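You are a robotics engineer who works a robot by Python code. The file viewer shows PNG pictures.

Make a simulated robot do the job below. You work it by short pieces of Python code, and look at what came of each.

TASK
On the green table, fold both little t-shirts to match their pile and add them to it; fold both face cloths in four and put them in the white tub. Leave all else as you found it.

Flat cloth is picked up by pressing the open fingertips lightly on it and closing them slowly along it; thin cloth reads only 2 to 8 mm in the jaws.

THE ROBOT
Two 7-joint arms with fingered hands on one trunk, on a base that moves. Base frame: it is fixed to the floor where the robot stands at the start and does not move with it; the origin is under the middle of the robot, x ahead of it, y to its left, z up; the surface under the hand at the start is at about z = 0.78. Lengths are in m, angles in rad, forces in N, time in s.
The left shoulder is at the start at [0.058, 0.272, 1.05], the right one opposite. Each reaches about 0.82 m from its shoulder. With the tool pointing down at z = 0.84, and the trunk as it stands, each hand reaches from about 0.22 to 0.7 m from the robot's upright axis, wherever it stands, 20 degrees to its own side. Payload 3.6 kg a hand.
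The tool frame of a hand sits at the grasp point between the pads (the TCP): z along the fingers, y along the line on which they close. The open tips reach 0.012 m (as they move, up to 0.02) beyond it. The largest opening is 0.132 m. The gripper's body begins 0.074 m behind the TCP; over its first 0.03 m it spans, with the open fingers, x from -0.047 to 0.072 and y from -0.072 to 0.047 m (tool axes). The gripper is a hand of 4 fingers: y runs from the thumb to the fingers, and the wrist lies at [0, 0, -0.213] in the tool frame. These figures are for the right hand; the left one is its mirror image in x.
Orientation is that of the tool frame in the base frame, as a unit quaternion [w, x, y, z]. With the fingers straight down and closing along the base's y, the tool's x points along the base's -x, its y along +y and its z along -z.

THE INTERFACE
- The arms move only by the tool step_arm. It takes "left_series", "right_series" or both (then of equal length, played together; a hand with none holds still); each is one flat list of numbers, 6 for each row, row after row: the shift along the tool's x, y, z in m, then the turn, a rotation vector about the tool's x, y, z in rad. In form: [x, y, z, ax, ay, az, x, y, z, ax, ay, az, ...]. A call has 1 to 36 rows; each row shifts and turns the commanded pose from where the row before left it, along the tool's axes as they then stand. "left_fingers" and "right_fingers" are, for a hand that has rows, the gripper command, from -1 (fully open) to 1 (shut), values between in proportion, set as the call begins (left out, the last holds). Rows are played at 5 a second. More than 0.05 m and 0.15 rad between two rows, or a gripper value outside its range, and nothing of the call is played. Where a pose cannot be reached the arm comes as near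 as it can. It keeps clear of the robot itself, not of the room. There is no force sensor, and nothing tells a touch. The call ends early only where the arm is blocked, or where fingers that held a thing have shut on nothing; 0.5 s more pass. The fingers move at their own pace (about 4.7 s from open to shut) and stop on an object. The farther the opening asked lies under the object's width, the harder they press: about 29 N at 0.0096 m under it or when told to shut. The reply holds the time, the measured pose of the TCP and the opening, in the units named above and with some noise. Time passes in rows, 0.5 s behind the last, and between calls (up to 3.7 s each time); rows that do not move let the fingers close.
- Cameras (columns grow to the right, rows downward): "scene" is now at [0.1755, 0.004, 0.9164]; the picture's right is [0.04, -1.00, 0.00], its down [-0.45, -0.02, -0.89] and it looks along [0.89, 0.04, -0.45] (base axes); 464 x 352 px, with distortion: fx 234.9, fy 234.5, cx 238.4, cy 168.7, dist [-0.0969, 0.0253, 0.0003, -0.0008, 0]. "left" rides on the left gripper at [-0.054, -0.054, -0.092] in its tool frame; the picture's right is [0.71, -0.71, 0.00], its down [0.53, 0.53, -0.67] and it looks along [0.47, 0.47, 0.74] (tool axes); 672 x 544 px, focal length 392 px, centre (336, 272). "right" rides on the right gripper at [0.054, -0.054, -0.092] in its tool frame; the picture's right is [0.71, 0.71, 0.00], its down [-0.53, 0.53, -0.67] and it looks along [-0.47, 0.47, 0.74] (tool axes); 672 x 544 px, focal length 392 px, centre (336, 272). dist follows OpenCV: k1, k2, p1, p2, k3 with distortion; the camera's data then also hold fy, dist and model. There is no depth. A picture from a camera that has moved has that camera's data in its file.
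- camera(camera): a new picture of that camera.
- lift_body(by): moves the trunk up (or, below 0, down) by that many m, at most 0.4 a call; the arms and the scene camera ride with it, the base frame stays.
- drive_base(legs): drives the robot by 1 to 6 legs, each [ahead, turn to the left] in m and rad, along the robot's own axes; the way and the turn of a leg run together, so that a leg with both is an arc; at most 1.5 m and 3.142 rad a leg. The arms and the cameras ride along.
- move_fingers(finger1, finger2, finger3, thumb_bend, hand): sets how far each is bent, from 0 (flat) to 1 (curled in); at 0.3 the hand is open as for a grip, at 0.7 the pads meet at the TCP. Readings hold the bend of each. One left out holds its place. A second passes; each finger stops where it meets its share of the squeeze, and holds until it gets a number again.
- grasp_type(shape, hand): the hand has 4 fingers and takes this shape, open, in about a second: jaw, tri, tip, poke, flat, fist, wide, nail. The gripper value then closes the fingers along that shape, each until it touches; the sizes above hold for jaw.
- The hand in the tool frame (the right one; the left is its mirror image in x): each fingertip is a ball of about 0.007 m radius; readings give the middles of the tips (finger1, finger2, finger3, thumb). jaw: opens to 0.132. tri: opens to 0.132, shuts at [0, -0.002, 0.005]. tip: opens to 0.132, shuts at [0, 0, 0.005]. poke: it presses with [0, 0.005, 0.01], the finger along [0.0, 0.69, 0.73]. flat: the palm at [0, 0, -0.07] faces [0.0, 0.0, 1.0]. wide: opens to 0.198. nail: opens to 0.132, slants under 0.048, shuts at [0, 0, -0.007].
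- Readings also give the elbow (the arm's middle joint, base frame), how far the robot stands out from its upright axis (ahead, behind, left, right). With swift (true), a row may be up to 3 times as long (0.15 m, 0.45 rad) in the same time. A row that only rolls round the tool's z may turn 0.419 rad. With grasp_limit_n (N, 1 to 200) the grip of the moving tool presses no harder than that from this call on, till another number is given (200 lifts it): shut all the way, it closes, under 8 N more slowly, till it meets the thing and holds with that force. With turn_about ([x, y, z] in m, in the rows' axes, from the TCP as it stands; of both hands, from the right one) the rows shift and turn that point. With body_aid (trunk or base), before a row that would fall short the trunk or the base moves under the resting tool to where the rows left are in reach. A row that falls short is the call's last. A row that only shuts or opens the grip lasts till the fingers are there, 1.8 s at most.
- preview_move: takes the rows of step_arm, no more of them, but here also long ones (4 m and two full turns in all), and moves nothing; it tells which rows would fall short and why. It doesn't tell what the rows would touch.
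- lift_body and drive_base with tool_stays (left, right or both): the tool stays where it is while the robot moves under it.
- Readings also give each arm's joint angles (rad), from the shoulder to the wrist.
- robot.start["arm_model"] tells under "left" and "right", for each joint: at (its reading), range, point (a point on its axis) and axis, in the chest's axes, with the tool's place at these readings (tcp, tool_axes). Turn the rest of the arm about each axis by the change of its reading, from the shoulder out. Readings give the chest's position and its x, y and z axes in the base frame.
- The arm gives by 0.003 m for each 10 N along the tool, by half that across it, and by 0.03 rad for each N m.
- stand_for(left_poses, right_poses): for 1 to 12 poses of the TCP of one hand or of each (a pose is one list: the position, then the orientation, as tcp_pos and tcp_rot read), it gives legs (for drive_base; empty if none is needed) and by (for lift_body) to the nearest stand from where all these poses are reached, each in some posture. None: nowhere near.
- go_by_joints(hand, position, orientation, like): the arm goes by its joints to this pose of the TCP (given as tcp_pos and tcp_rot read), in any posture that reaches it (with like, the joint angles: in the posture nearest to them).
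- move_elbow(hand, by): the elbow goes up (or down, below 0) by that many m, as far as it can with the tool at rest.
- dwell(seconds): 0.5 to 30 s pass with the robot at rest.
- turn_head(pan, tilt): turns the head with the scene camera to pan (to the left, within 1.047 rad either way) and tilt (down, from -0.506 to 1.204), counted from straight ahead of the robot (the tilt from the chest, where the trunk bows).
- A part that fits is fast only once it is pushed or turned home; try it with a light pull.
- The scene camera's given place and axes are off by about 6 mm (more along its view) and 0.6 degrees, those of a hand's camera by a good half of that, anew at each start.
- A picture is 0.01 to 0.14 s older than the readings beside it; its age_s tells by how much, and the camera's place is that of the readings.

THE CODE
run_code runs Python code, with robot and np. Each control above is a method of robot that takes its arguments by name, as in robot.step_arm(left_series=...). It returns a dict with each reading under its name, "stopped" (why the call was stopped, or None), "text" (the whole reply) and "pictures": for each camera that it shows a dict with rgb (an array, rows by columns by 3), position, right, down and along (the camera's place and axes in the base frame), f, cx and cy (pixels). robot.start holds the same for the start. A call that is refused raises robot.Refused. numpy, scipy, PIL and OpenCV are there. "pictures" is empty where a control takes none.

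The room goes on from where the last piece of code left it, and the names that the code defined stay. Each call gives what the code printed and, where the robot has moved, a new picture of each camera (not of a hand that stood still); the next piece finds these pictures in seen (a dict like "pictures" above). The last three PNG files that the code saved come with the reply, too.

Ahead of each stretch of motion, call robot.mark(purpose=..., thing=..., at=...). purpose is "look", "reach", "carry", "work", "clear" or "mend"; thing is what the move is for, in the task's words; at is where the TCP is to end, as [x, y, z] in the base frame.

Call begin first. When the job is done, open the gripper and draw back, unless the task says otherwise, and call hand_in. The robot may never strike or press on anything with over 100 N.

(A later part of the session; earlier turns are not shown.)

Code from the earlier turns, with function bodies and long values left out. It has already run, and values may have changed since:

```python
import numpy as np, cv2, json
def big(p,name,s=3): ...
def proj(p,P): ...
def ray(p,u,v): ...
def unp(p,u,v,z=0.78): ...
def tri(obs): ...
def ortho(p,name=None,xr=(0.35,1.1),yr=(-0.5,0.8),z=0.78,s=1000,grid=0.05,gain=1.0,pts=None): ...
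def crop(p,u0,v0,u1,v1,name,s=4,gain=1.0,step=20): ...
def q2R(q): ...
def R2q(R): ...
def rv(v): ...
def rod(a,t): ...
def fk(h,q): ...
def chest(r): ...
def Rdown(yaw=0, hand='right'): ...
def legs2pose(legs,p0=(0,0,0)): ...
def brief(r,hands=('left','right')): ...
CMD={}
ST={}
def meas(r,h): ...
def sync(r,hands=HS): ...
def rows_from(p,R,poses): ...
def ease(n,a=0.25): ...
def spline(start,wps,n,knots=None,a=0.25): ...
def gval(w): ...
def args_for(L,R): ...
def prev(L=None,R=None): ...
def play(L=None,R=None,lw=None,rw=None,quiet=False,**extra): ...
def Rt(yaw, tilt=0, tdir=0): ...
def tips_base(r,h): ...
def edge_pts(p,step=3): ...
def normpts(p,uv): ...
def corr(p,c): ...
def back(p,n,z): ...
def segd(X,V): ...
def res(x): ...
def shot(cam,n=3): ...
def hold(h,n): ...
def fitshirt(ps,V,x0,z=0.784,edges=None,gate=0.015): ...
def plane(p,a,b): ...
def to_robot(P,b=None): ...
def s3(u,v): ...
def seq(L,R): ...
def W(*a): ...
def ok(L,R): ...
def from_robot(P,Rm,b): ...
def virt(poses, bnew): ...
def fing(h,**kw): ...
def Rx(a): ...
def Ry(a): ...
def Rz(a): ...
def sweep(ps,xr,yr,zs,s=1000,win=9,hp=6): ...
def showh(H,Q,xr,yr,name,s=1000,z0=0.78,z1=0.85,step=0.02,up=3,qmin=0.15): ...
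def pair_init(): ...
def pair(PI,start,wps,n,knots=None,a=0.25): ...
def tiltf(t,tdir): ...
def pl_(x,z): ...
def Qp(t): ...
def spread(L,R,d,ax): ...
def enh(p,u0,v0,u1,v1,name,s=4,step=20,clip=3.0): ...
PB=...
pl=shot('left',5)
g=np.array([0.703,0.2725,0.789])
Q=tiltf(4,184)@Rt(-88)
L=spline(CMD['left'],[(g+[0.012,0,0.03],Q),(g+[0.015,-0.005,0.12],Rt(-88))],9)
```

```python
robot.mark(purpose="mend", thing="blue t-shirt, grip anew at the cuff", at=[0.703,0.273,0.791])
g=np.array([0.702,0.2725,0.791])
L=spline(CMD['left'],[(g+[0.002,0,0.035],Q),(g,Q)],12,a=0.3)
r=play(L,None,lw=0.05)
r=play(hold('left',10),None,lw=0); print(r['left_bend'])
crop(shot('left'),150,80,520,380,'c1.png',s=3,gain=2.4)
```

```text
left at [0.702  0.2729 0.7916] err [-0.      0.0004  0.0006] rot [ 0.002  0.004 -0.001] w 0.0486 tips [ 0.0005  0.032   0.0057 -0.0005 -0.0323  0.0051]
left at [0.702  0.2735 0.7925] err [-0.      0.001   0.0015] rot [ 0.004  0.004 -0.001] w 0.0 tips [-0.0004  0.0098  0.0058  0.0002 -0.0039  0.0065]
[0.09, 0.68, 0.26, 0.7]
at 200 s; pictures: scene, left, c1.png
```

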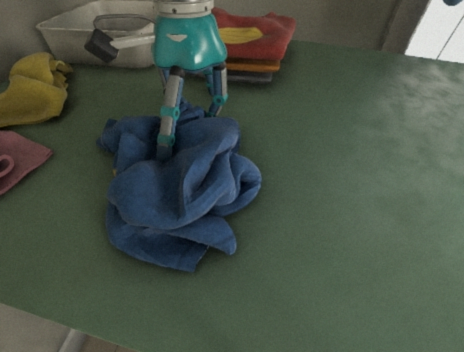

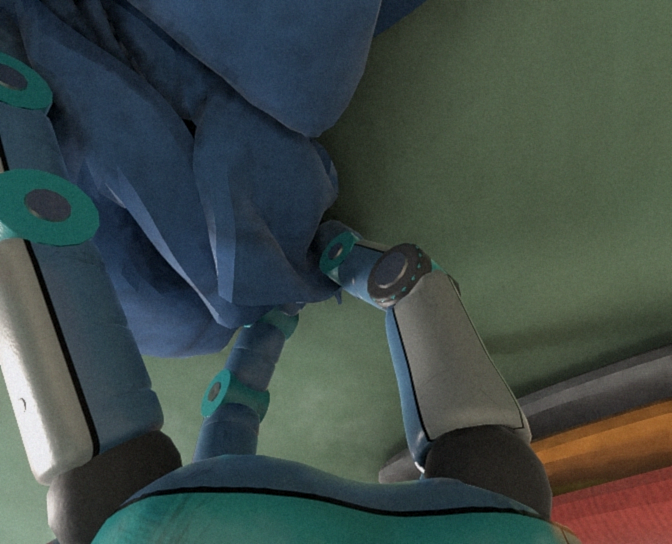

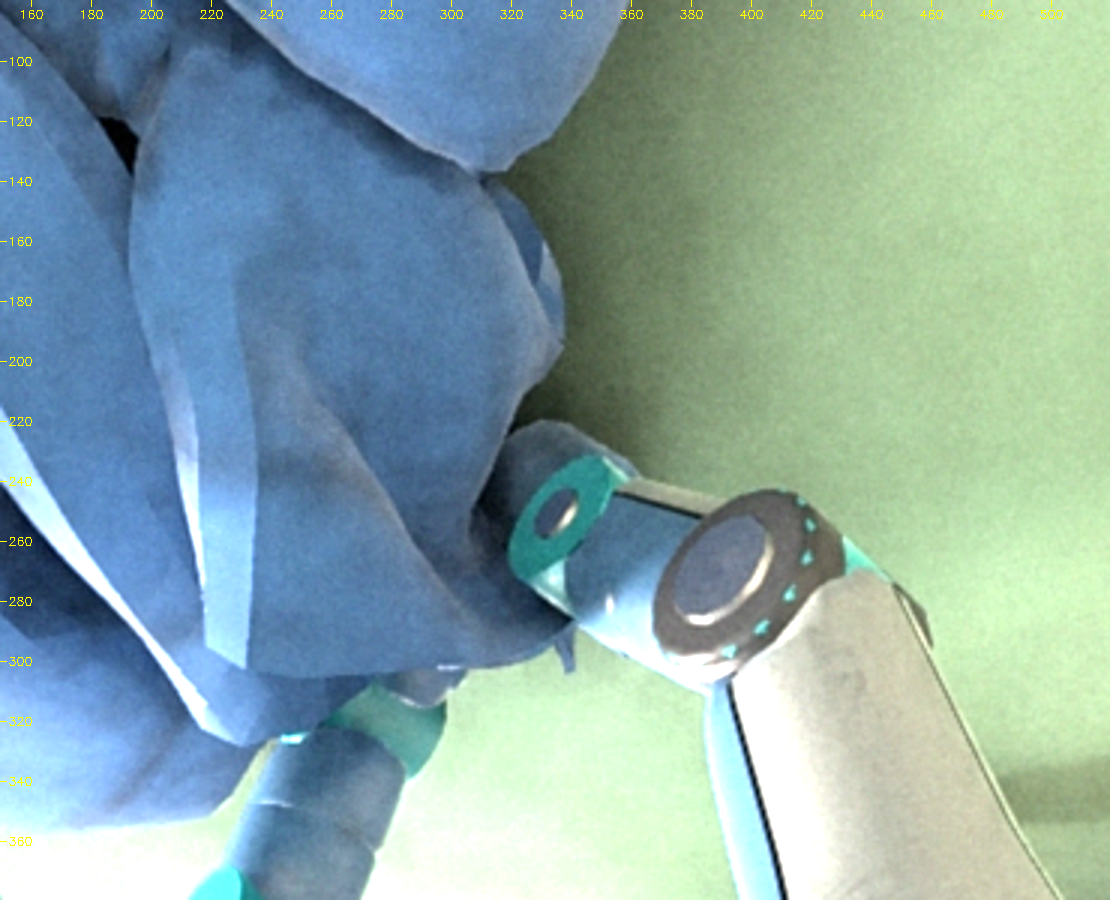

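```python
robot.mark(purpose="work", thing="blue t-shirt, lift it out of its heap", at=[0.70,0.2,1.35])
L=spline(CMD['left'],[(g+[0.006,0,0.03],Q),(g+[0.008,-0.005,0.12],Rt(-88))],9)
r=play(L,None); crop(shot('left'),100,0,560,380,'c1.png',s=3,gain=2.2); big(shot('scene'),'s1.png')
```

```text
left at [0.7099 0.2684 0.9109] err [-0.0001  0.0009 -0.0001] rot [-0.002 -0.    -0.005] w 0.0 tips [-0.0004  0.0098  0.0058  0.0002 -0.0039  0.0065]
at 202 s; pictures: scene, left, c1.png, s1.png
```

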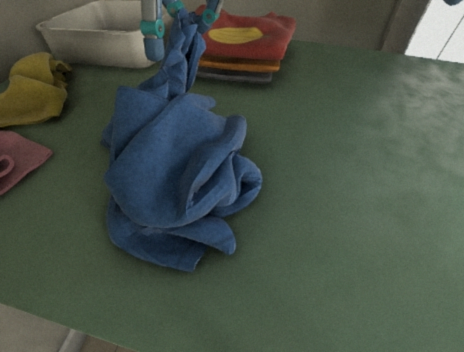

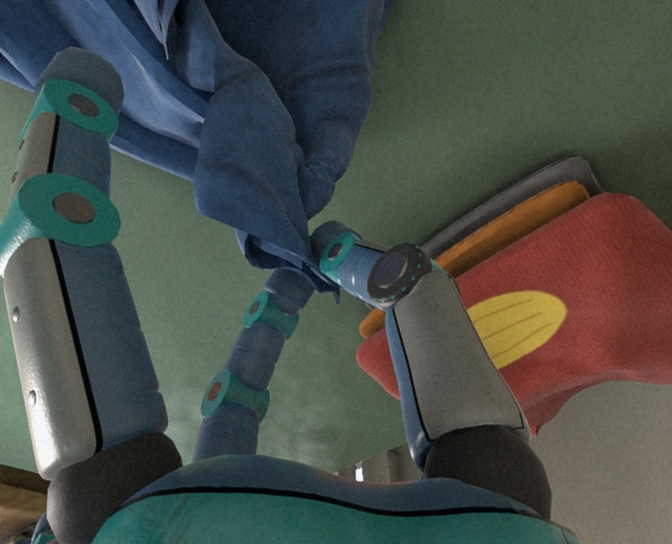

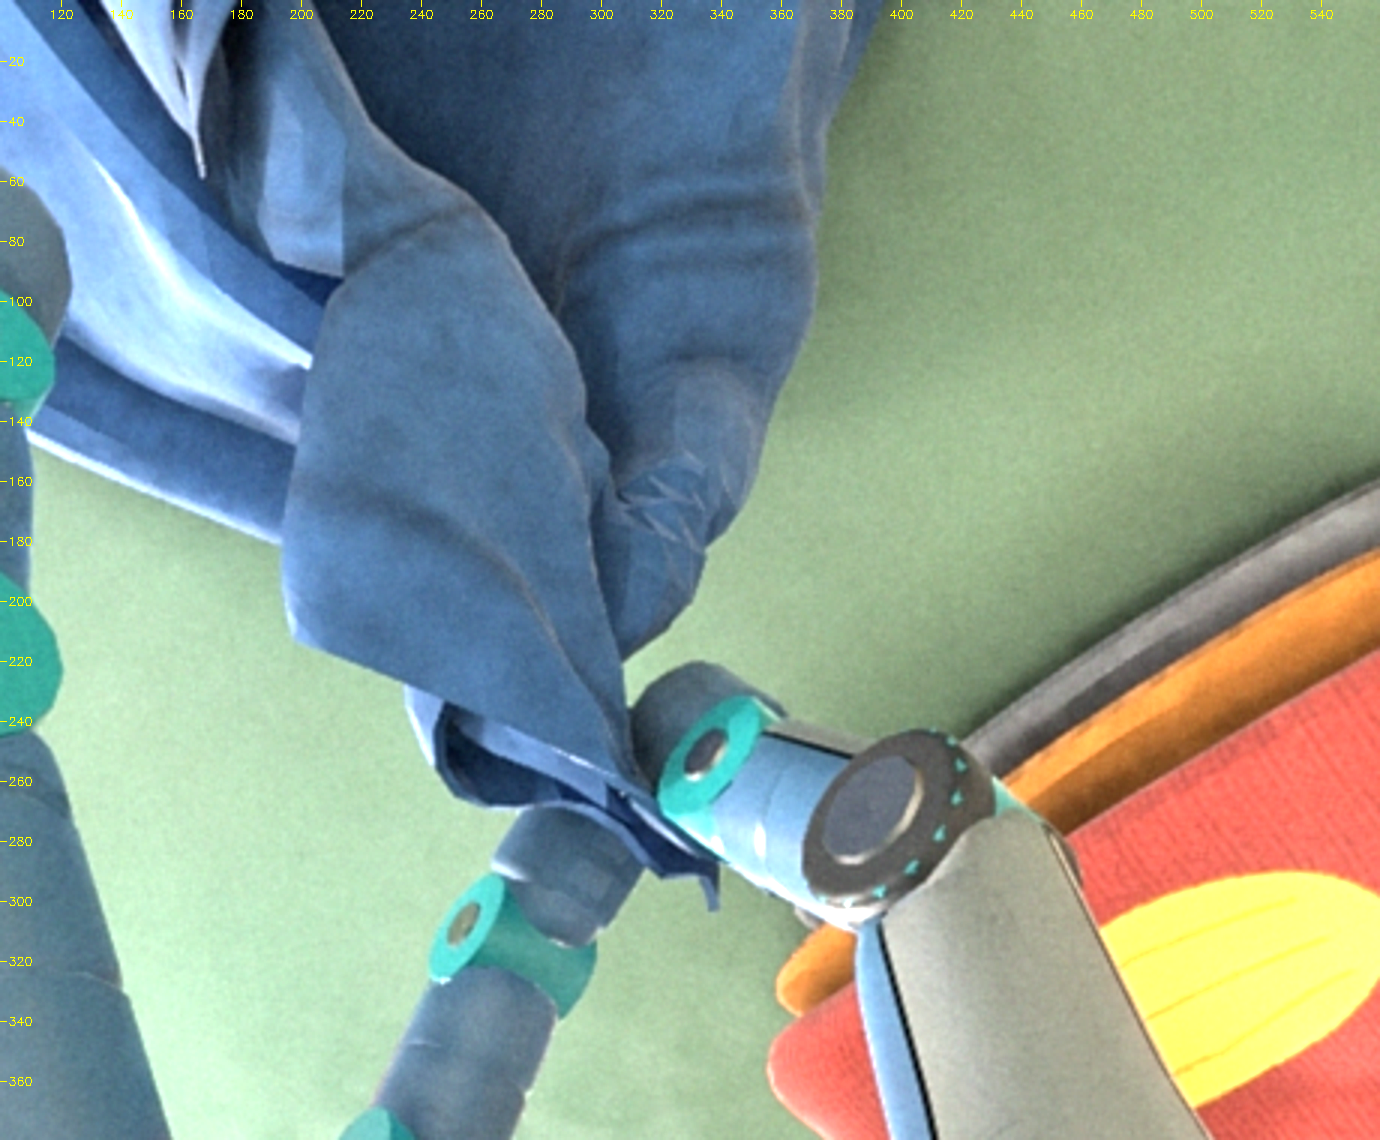

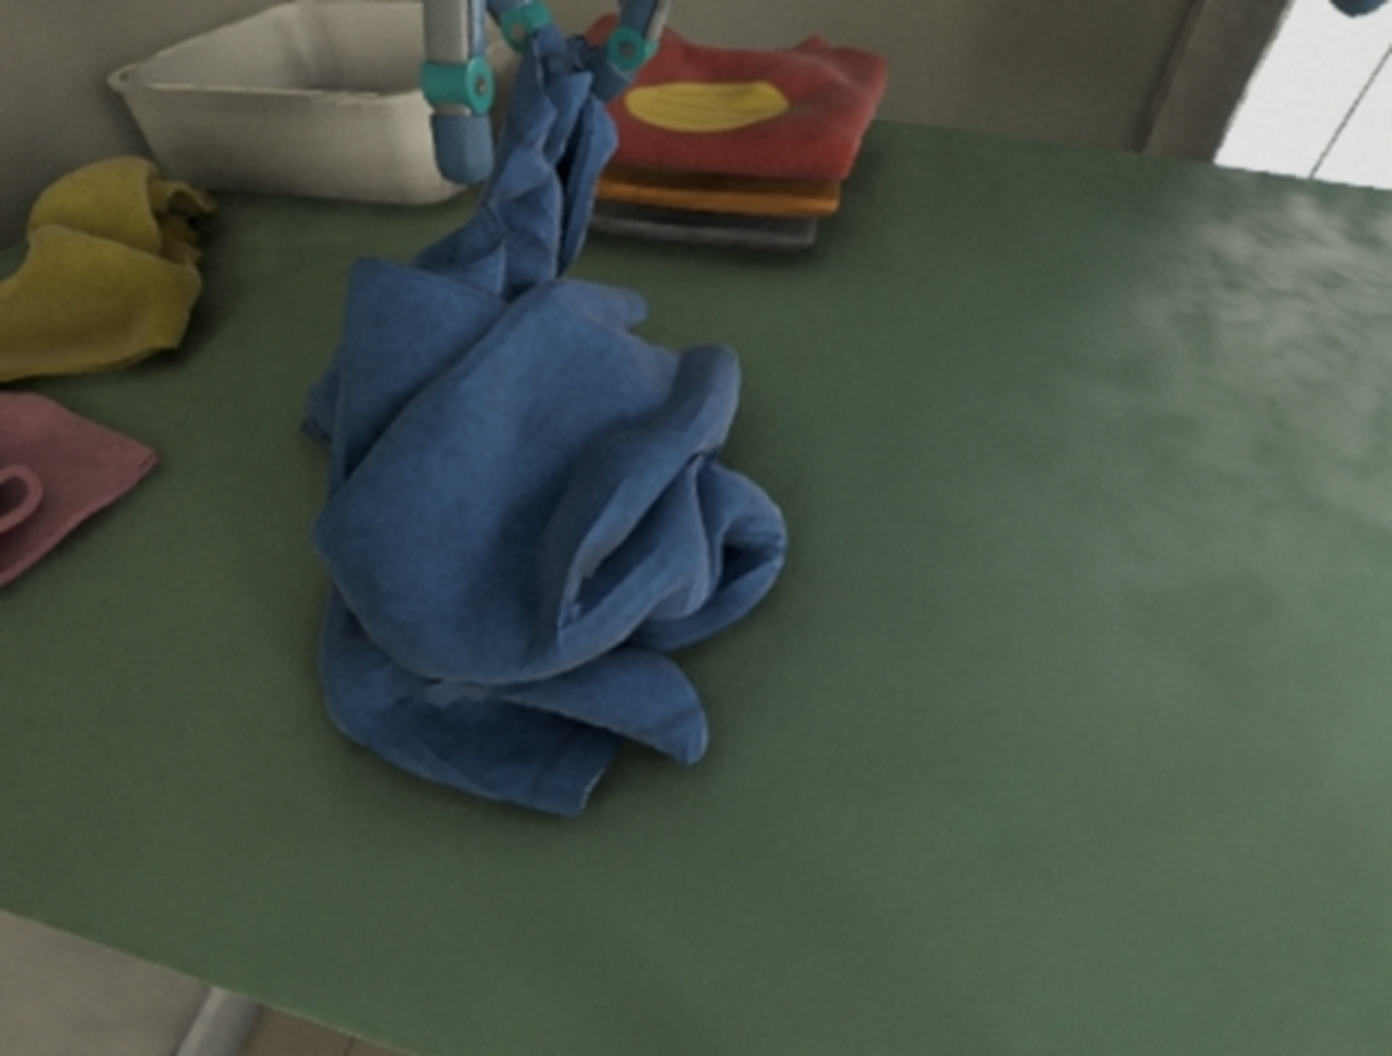

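```python
L=spline(CMD['left'],[([0.71,0.25,1.03],tiltf(10,0)@Rt(-88)),([0.74,0.17,1.15],tiltf(30,-10)@Rt(-95))],18)
R=spline(CMD['right'],[([0.66,-0.14,0.95],tiltf(15,30)@Rt(105))],18)
o=prev(L,R)
if 'every row is in reach' in o['text']:
    r=play(L,R); p_a=shot('scene')
    r=robot.lift_body(by=0.25); brief(r)
    r=robot.drive_base(legs=[[-0.10,-0.1]]); brief(r); sync(r)
    PB={c:shot(c,3) for c in('scene','right','left')}; big(p_a,'s0.png',2); big(PB['scene'],'s1.png')
```

```text
left_series 18 max step 0.0211 0.048
right_series 18 max step 0.0162 0.023
right hand would fall short: row 13, 14, 15, 16 (row 13: joint 4, 6 at its end (1 is at the shoulder); short by 0.005 m and 0.0 rad; another posture of the arm reaches the last pose; with body_aid the robot looks for a place from which the rows are in reach)
left fingertips at the last pose, as now bent (base frame): [[0.677, 0.175, 1.109], [0.742, 0.16, 1.145], [0.807, 0.165, 1.185], [0.743, 0.174, 1.144]]
right fingertips at the last pose, as now bent (base frame): [[0.567, -0.165, 0.935], [0.652, -0.109, 0.947], [0.748, -0.118, 0.984], [0.669, -0.171, 0.943]]
at 202 s; pictures: scene
```

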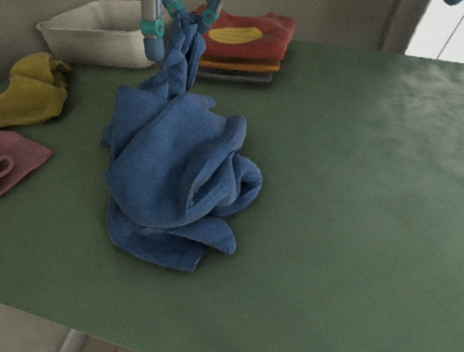

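```python
R=spline(CMD['right'],[([0.75,-0.10,0.95],tiltf(10,40)@Rt(105))],18)
o=prev(L,R)
if 'every row is in reach' in o['text']:
    r=play(L,R); p_a=shot('scene')
    r=robot.lift_body(by=0.25); brief(r)
    r=robot.drive_base(legs=[[-0.10,-0.1]]); brief(r); sync(r)
    PB={c:shot(c,3) for c in('scene','right','left')}; big(p_a,'s0.png',2); big(PB['scene'],'s1.png')
```

```text
left_series 18 max step 0.0211 0.048
right_series 18 max step 0.0128 0.017
every row is in reach
left fingertips at the last pose, as now bent (base frame): [[0.677, 0.175, 1.109], [0.742, 0.16, 1.145], [0.807, 0.165, 1.185], [0.743, 0.174, 1.144]]
right fingertips at the last pose, as now bent (base frame): [[0.656, -0.126, 0.944], [0.742, -0.069, 0.948], [0.841, -0.077, 0.975], [0.759, -0.131, 0.943]]
left at [0.74   0.1708 1.1494] err [ 0.      0.0008 -0.0006] rot [ 0.002  0.007 -0.001] w 0.0 tips [-0.0004  0.0098  0.0058  0.0002 -0.0039  0.0065]
right at [ 0.7492 -0.1006  0.9502] err [-0.0008 -0.0006  0.0002] rot [-0.004  0.003 -0.002] w 0.0503 tips [-0.0003  0.0315  0.0052 -0.0001 -0.0325  0.0052]
t 210.3 stopped None base [0.3112, 0.1152, 0.168] chest [0.3122, 0.1144, 1.3688] out [0.51, 0.26, 0.34, 0.61]
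  left [0.7404, 0.1708, 1.3986] [0.031, 0.965, -0.043, 0.256] w 0.0 bend [0.28, 0.68, 0.27, 0.7] q [2.562, 0.618, -1.944, 1.738, -1.026, 0.895, 2.723] elb [0.4699, 0.4119, 1.665]
  right [0.7504, -0.1009, 1.1993] [0.075, -0.129, 0.988, 0.046] w 0.0503 bend [0.04, 0.55, 0.04, 0.55] q [1.014, 1.306, -0.82, 2.189, 1.529, -1.538, -0.574] elb [0.6051, -0.388, 1.3761]
t 212.4 stopped None base [0.2111, 0.1041, 0.073] chest [0.2148, 0.1033, 1.369] out [0.51, 0.26, 0.34, 0.61]
  left [0.6468, 0.1158, 1.3988] [0.044, 0.962, -0.092, 0.253] w 0.0 bend [0.28, 0.68, 0.27, 0.7] q [2.562, 0.62, -1.944, 1.738, -1.026, 0.895, 2.723] elb [0.3999, 0.3829, 1.6648]
  right [0.6282, -0.1554, 1.1998] [0.076, -0.078, 0.993, 0.042] w 0.0503 bend [0.04, 0.55, 0.04, 0.55] q [1.016, 1.306, -0.819, 2.189, 1.531, -1.539, -0.572] elb [0.453, -0.427, 1.377]
at 217 s; pictures: scene, right, left, s0.png, s1.png
```

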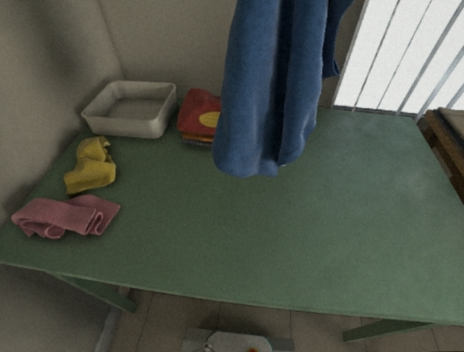

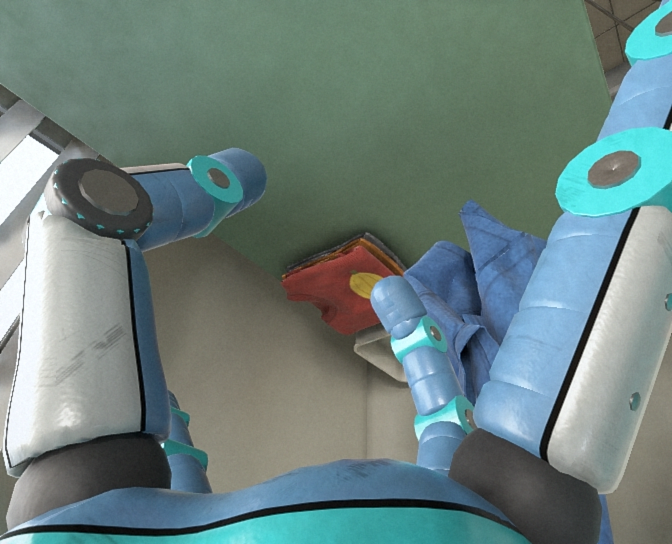

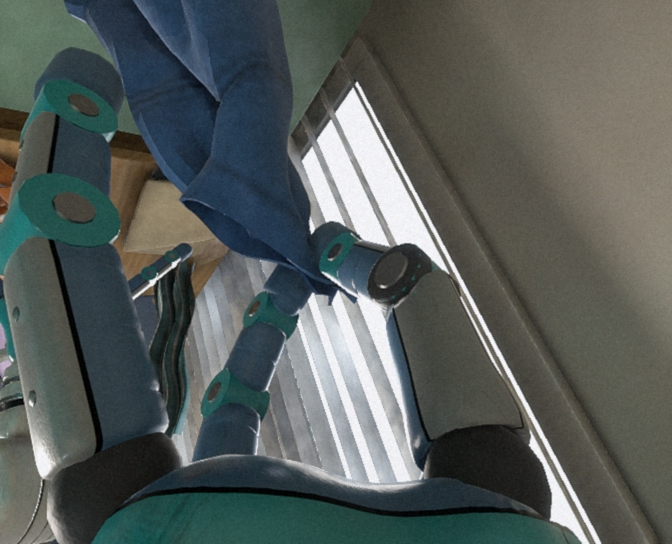

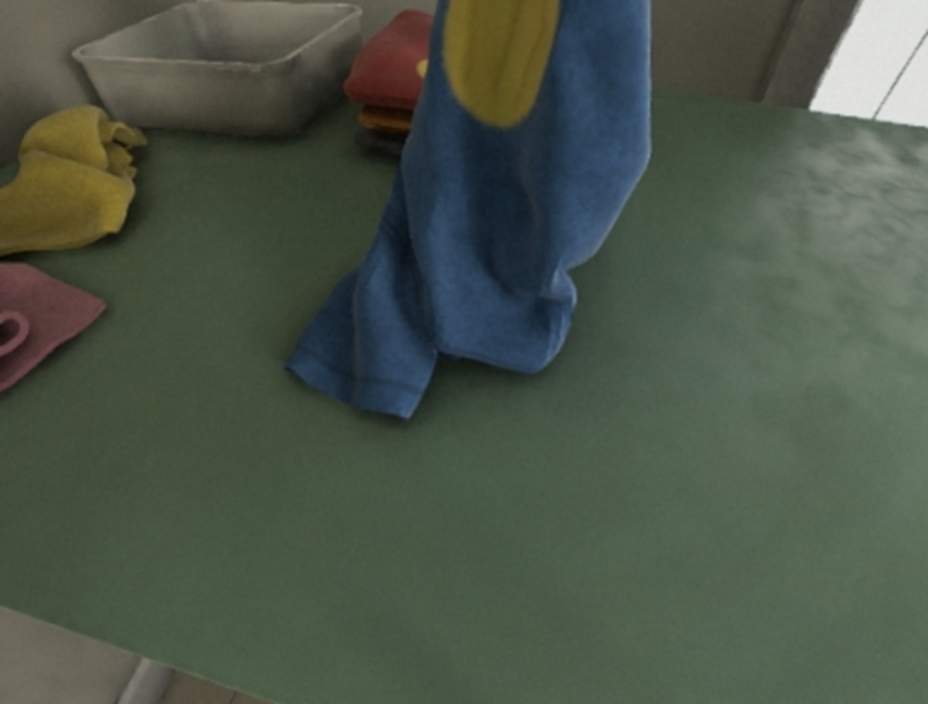

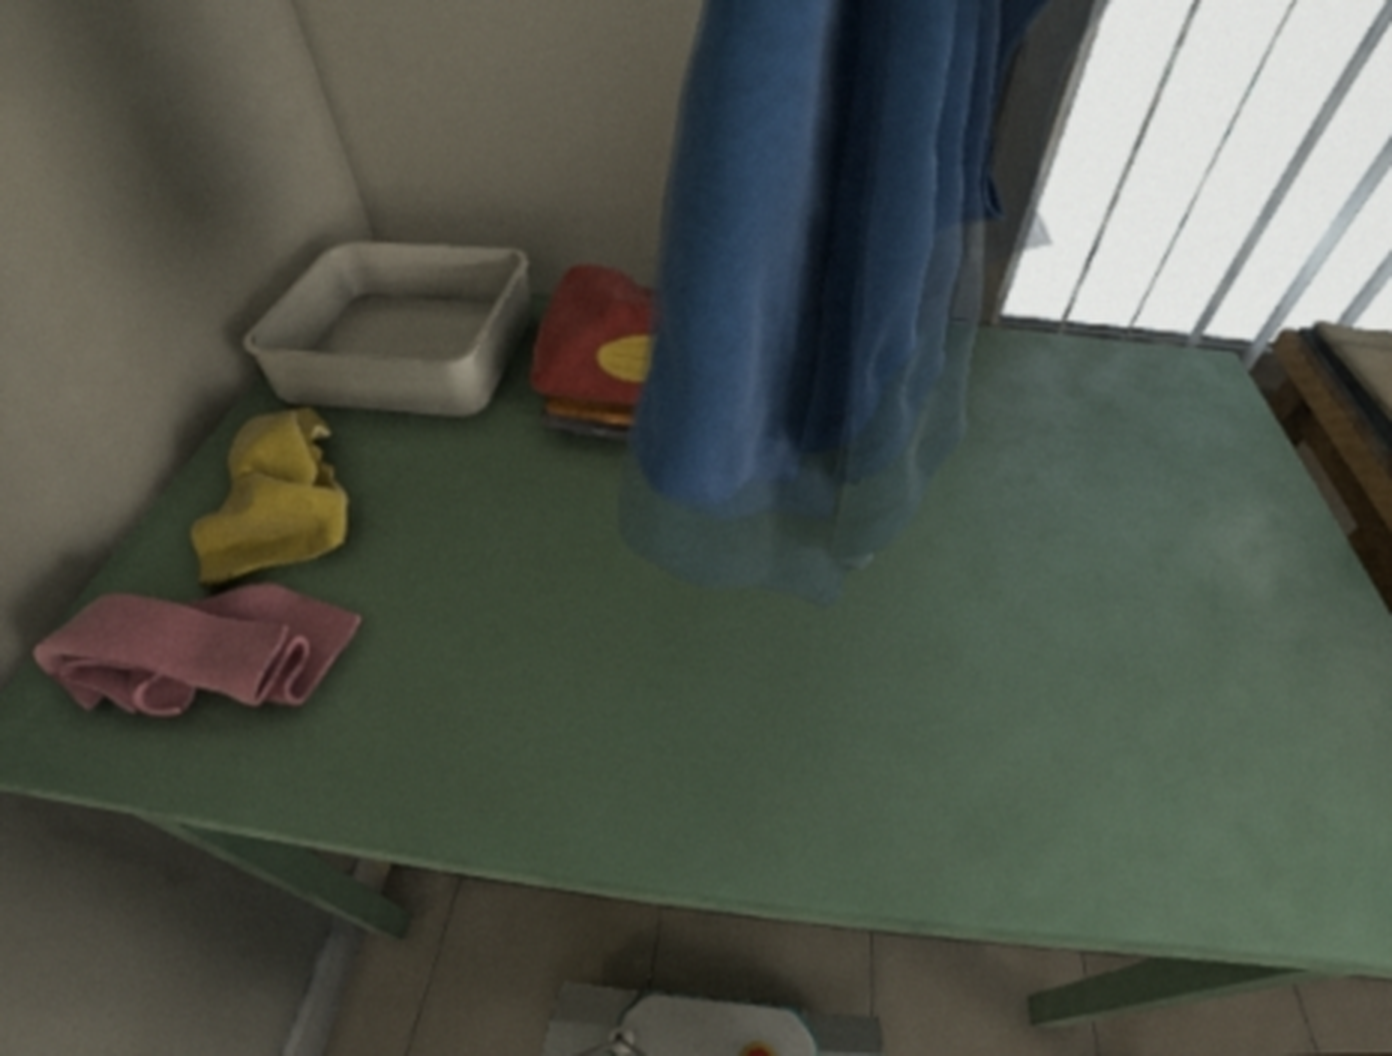

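```python
a=shot('scene',1); 
for i in range(8): b=shot('scene',1)
print(np.abs(a['rgb'].astype(int)-b['rgb']).mean())
PB={c:shot(c,2) for c in('scene','right','left')}
enh(PB['scene'],170,0,400,220,'c1.png',s=5); enh(PB['right'],380,170,672,544,'c2.png',s=3); enh(PB['left'],40,0,400,320,'c3.png',s=3)
```

```text
1.99571006400209
at 218 s; pictures: c1.png, c2.png, c3.png
```

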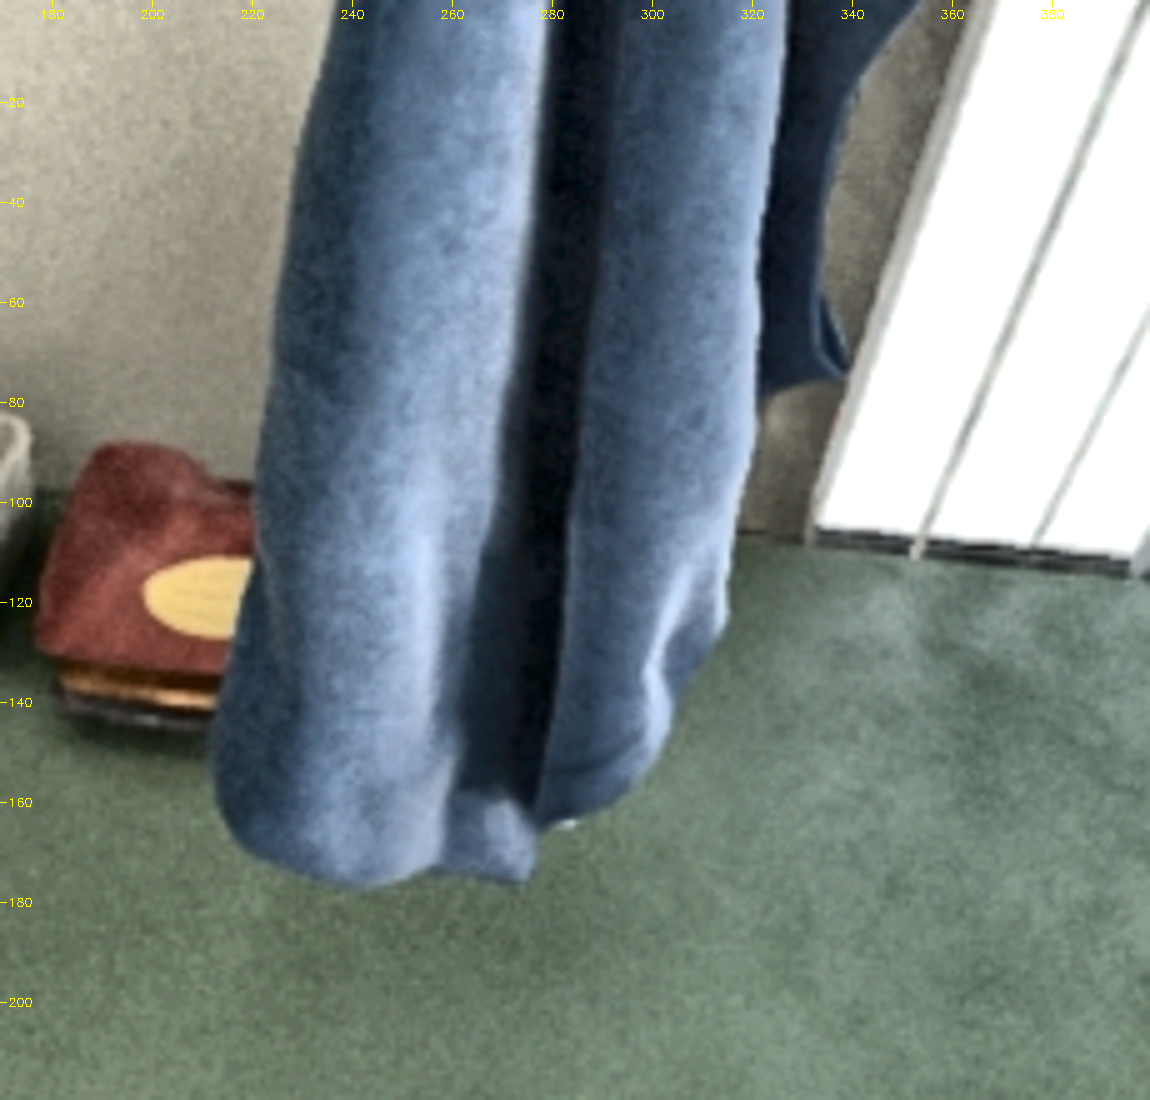

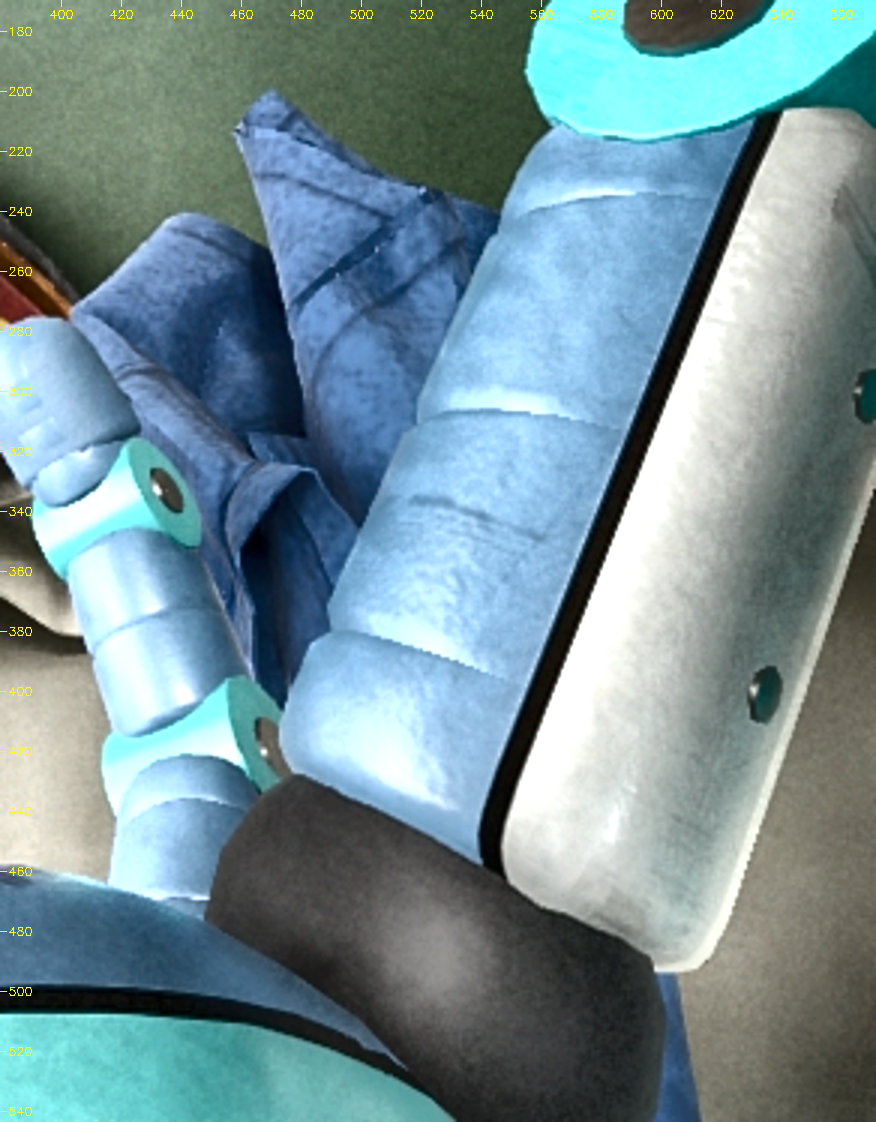

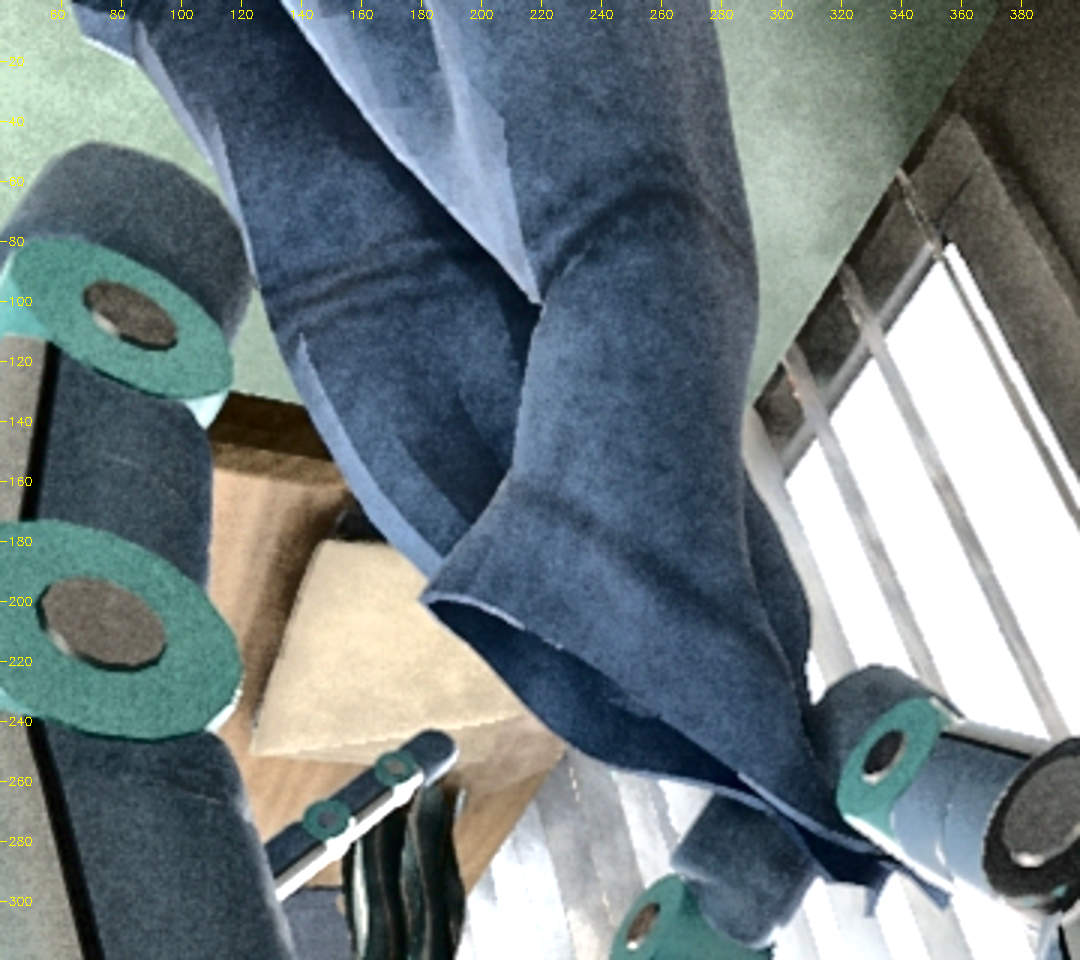

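```python
import inspect
ps=shot('scene',4); pr=shot('right',4); pl=shot('left',4)
big(ps,'s.png',3); big(pr,'r.png',2); big(pl,'l.png',2)
print(CMD)
```

```text
{'left': (array([0.6468, 0.1158, 1.3988]), array([[ 0.855 , -0.1993,  0.4787],
       [-0.1548, -0.9792, -0.1312],
       [ 0.4949,  0.0381, -0.8681]])), 'right': (array([ 0.6282, -0.1554,  1.1998]), array([[-0.9763, -0.1613,  0.1444],
       [-0.1486,  0.9843,  0.0953],
       [-0.1575,  0.0716, -0.9849]]))}
at 218 s; pictures: s.png, r.png, l.png
```

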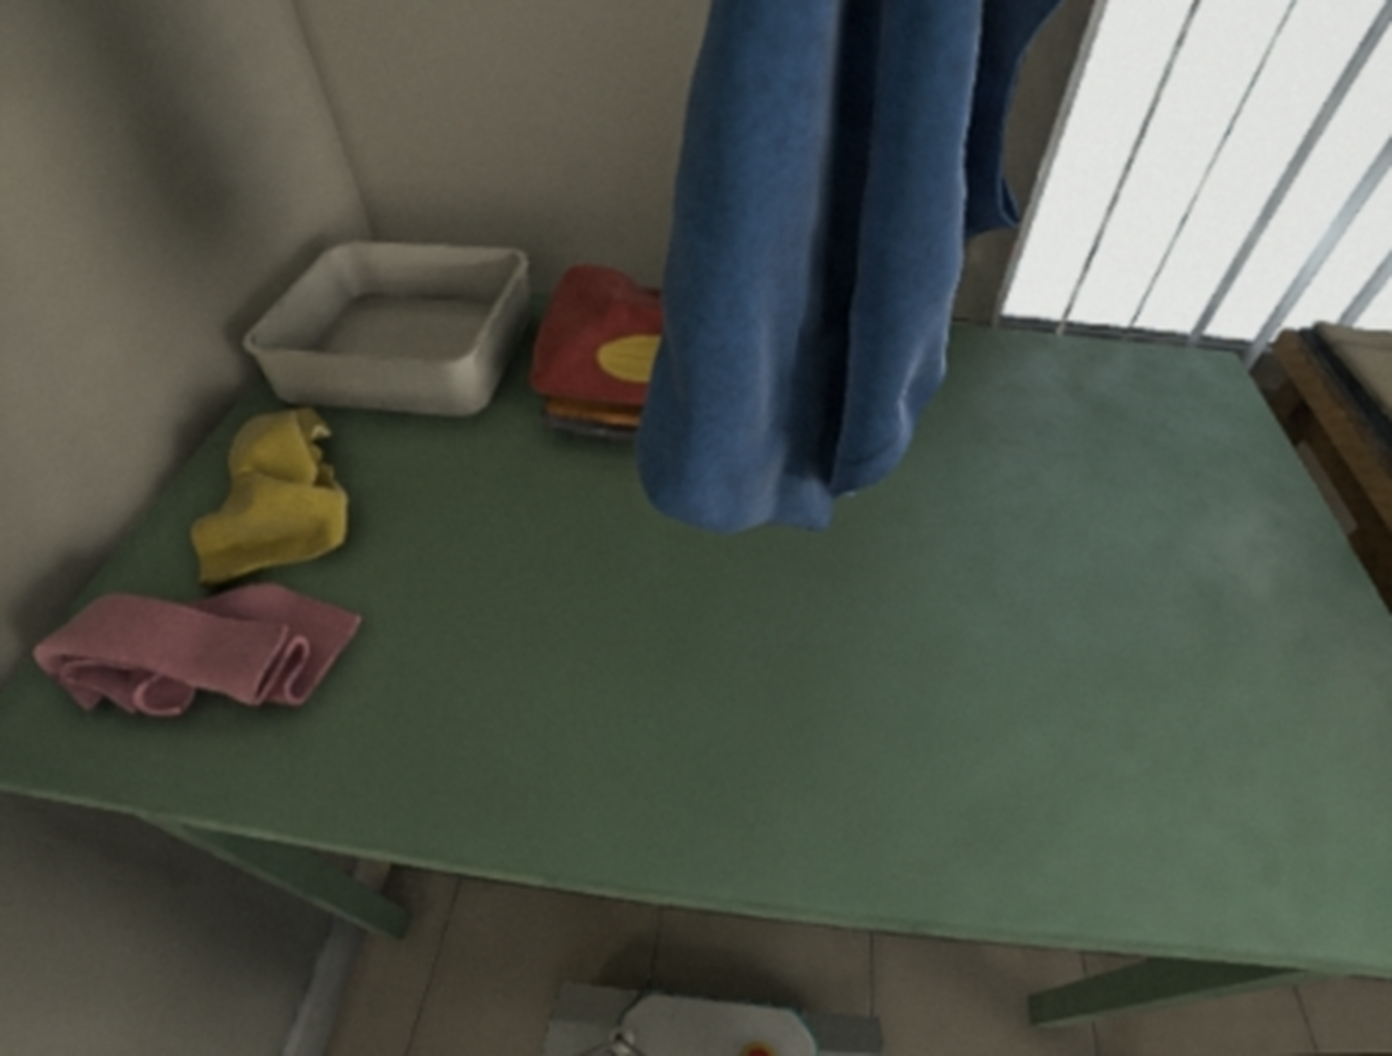

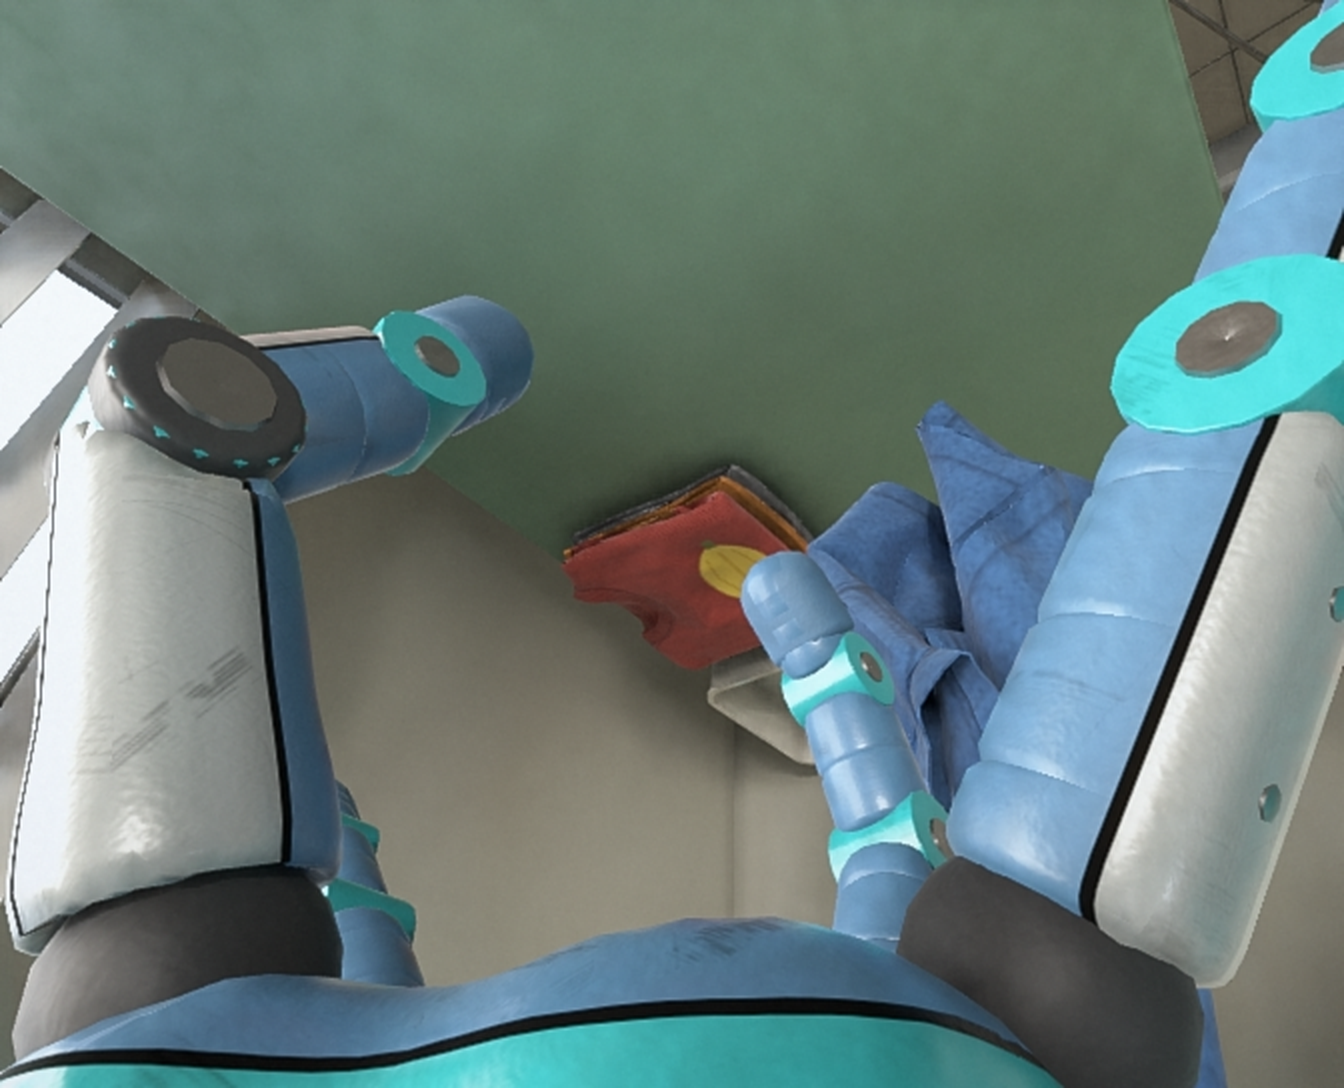

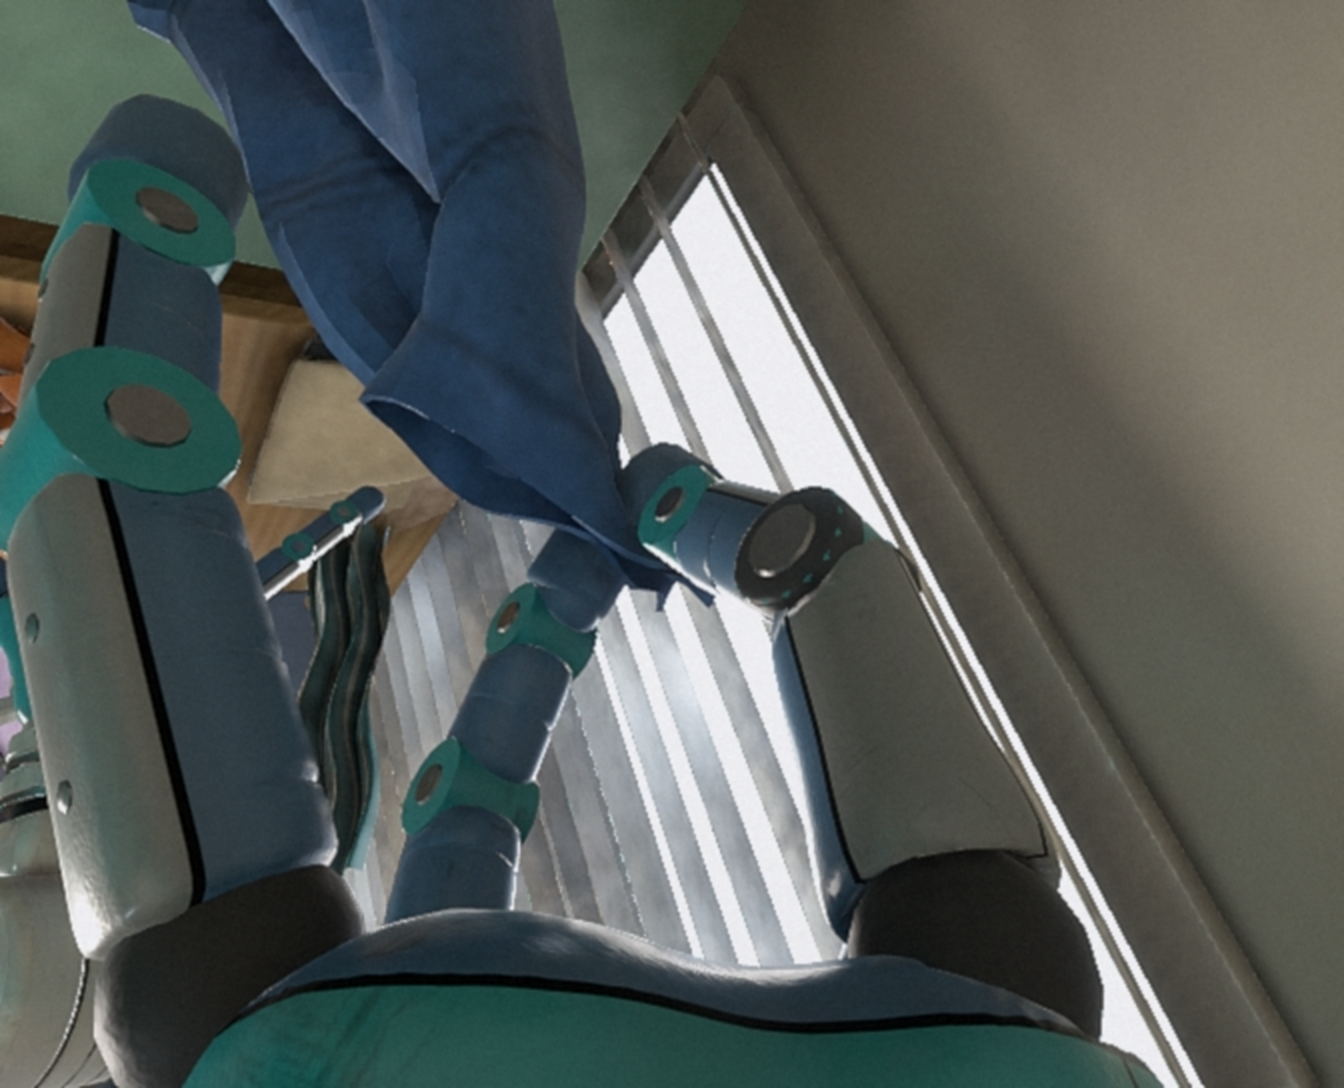

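```python
robot.mark(purpose='look',thing='blue t-shirt',at=[0.647,0.116,1.399])
ps_low=ps
r=robot.turn_head(pan=0.05,tilt=0.45); ST['r']=r
ps=shot('scene',8)
print(ps['position'],ps['along'])
enh(ps,180,0,400,340,'s.png',s=4,clip=2.5)
enh(pr,380,170,600,420,'r.png',s=5,clip=2.0)
```

```text
[0.3822 0.1185 1.2772] [ 0.8912  0.0942 -0.4436]
at 219 s; pictures: scene, s.png, r.png
```

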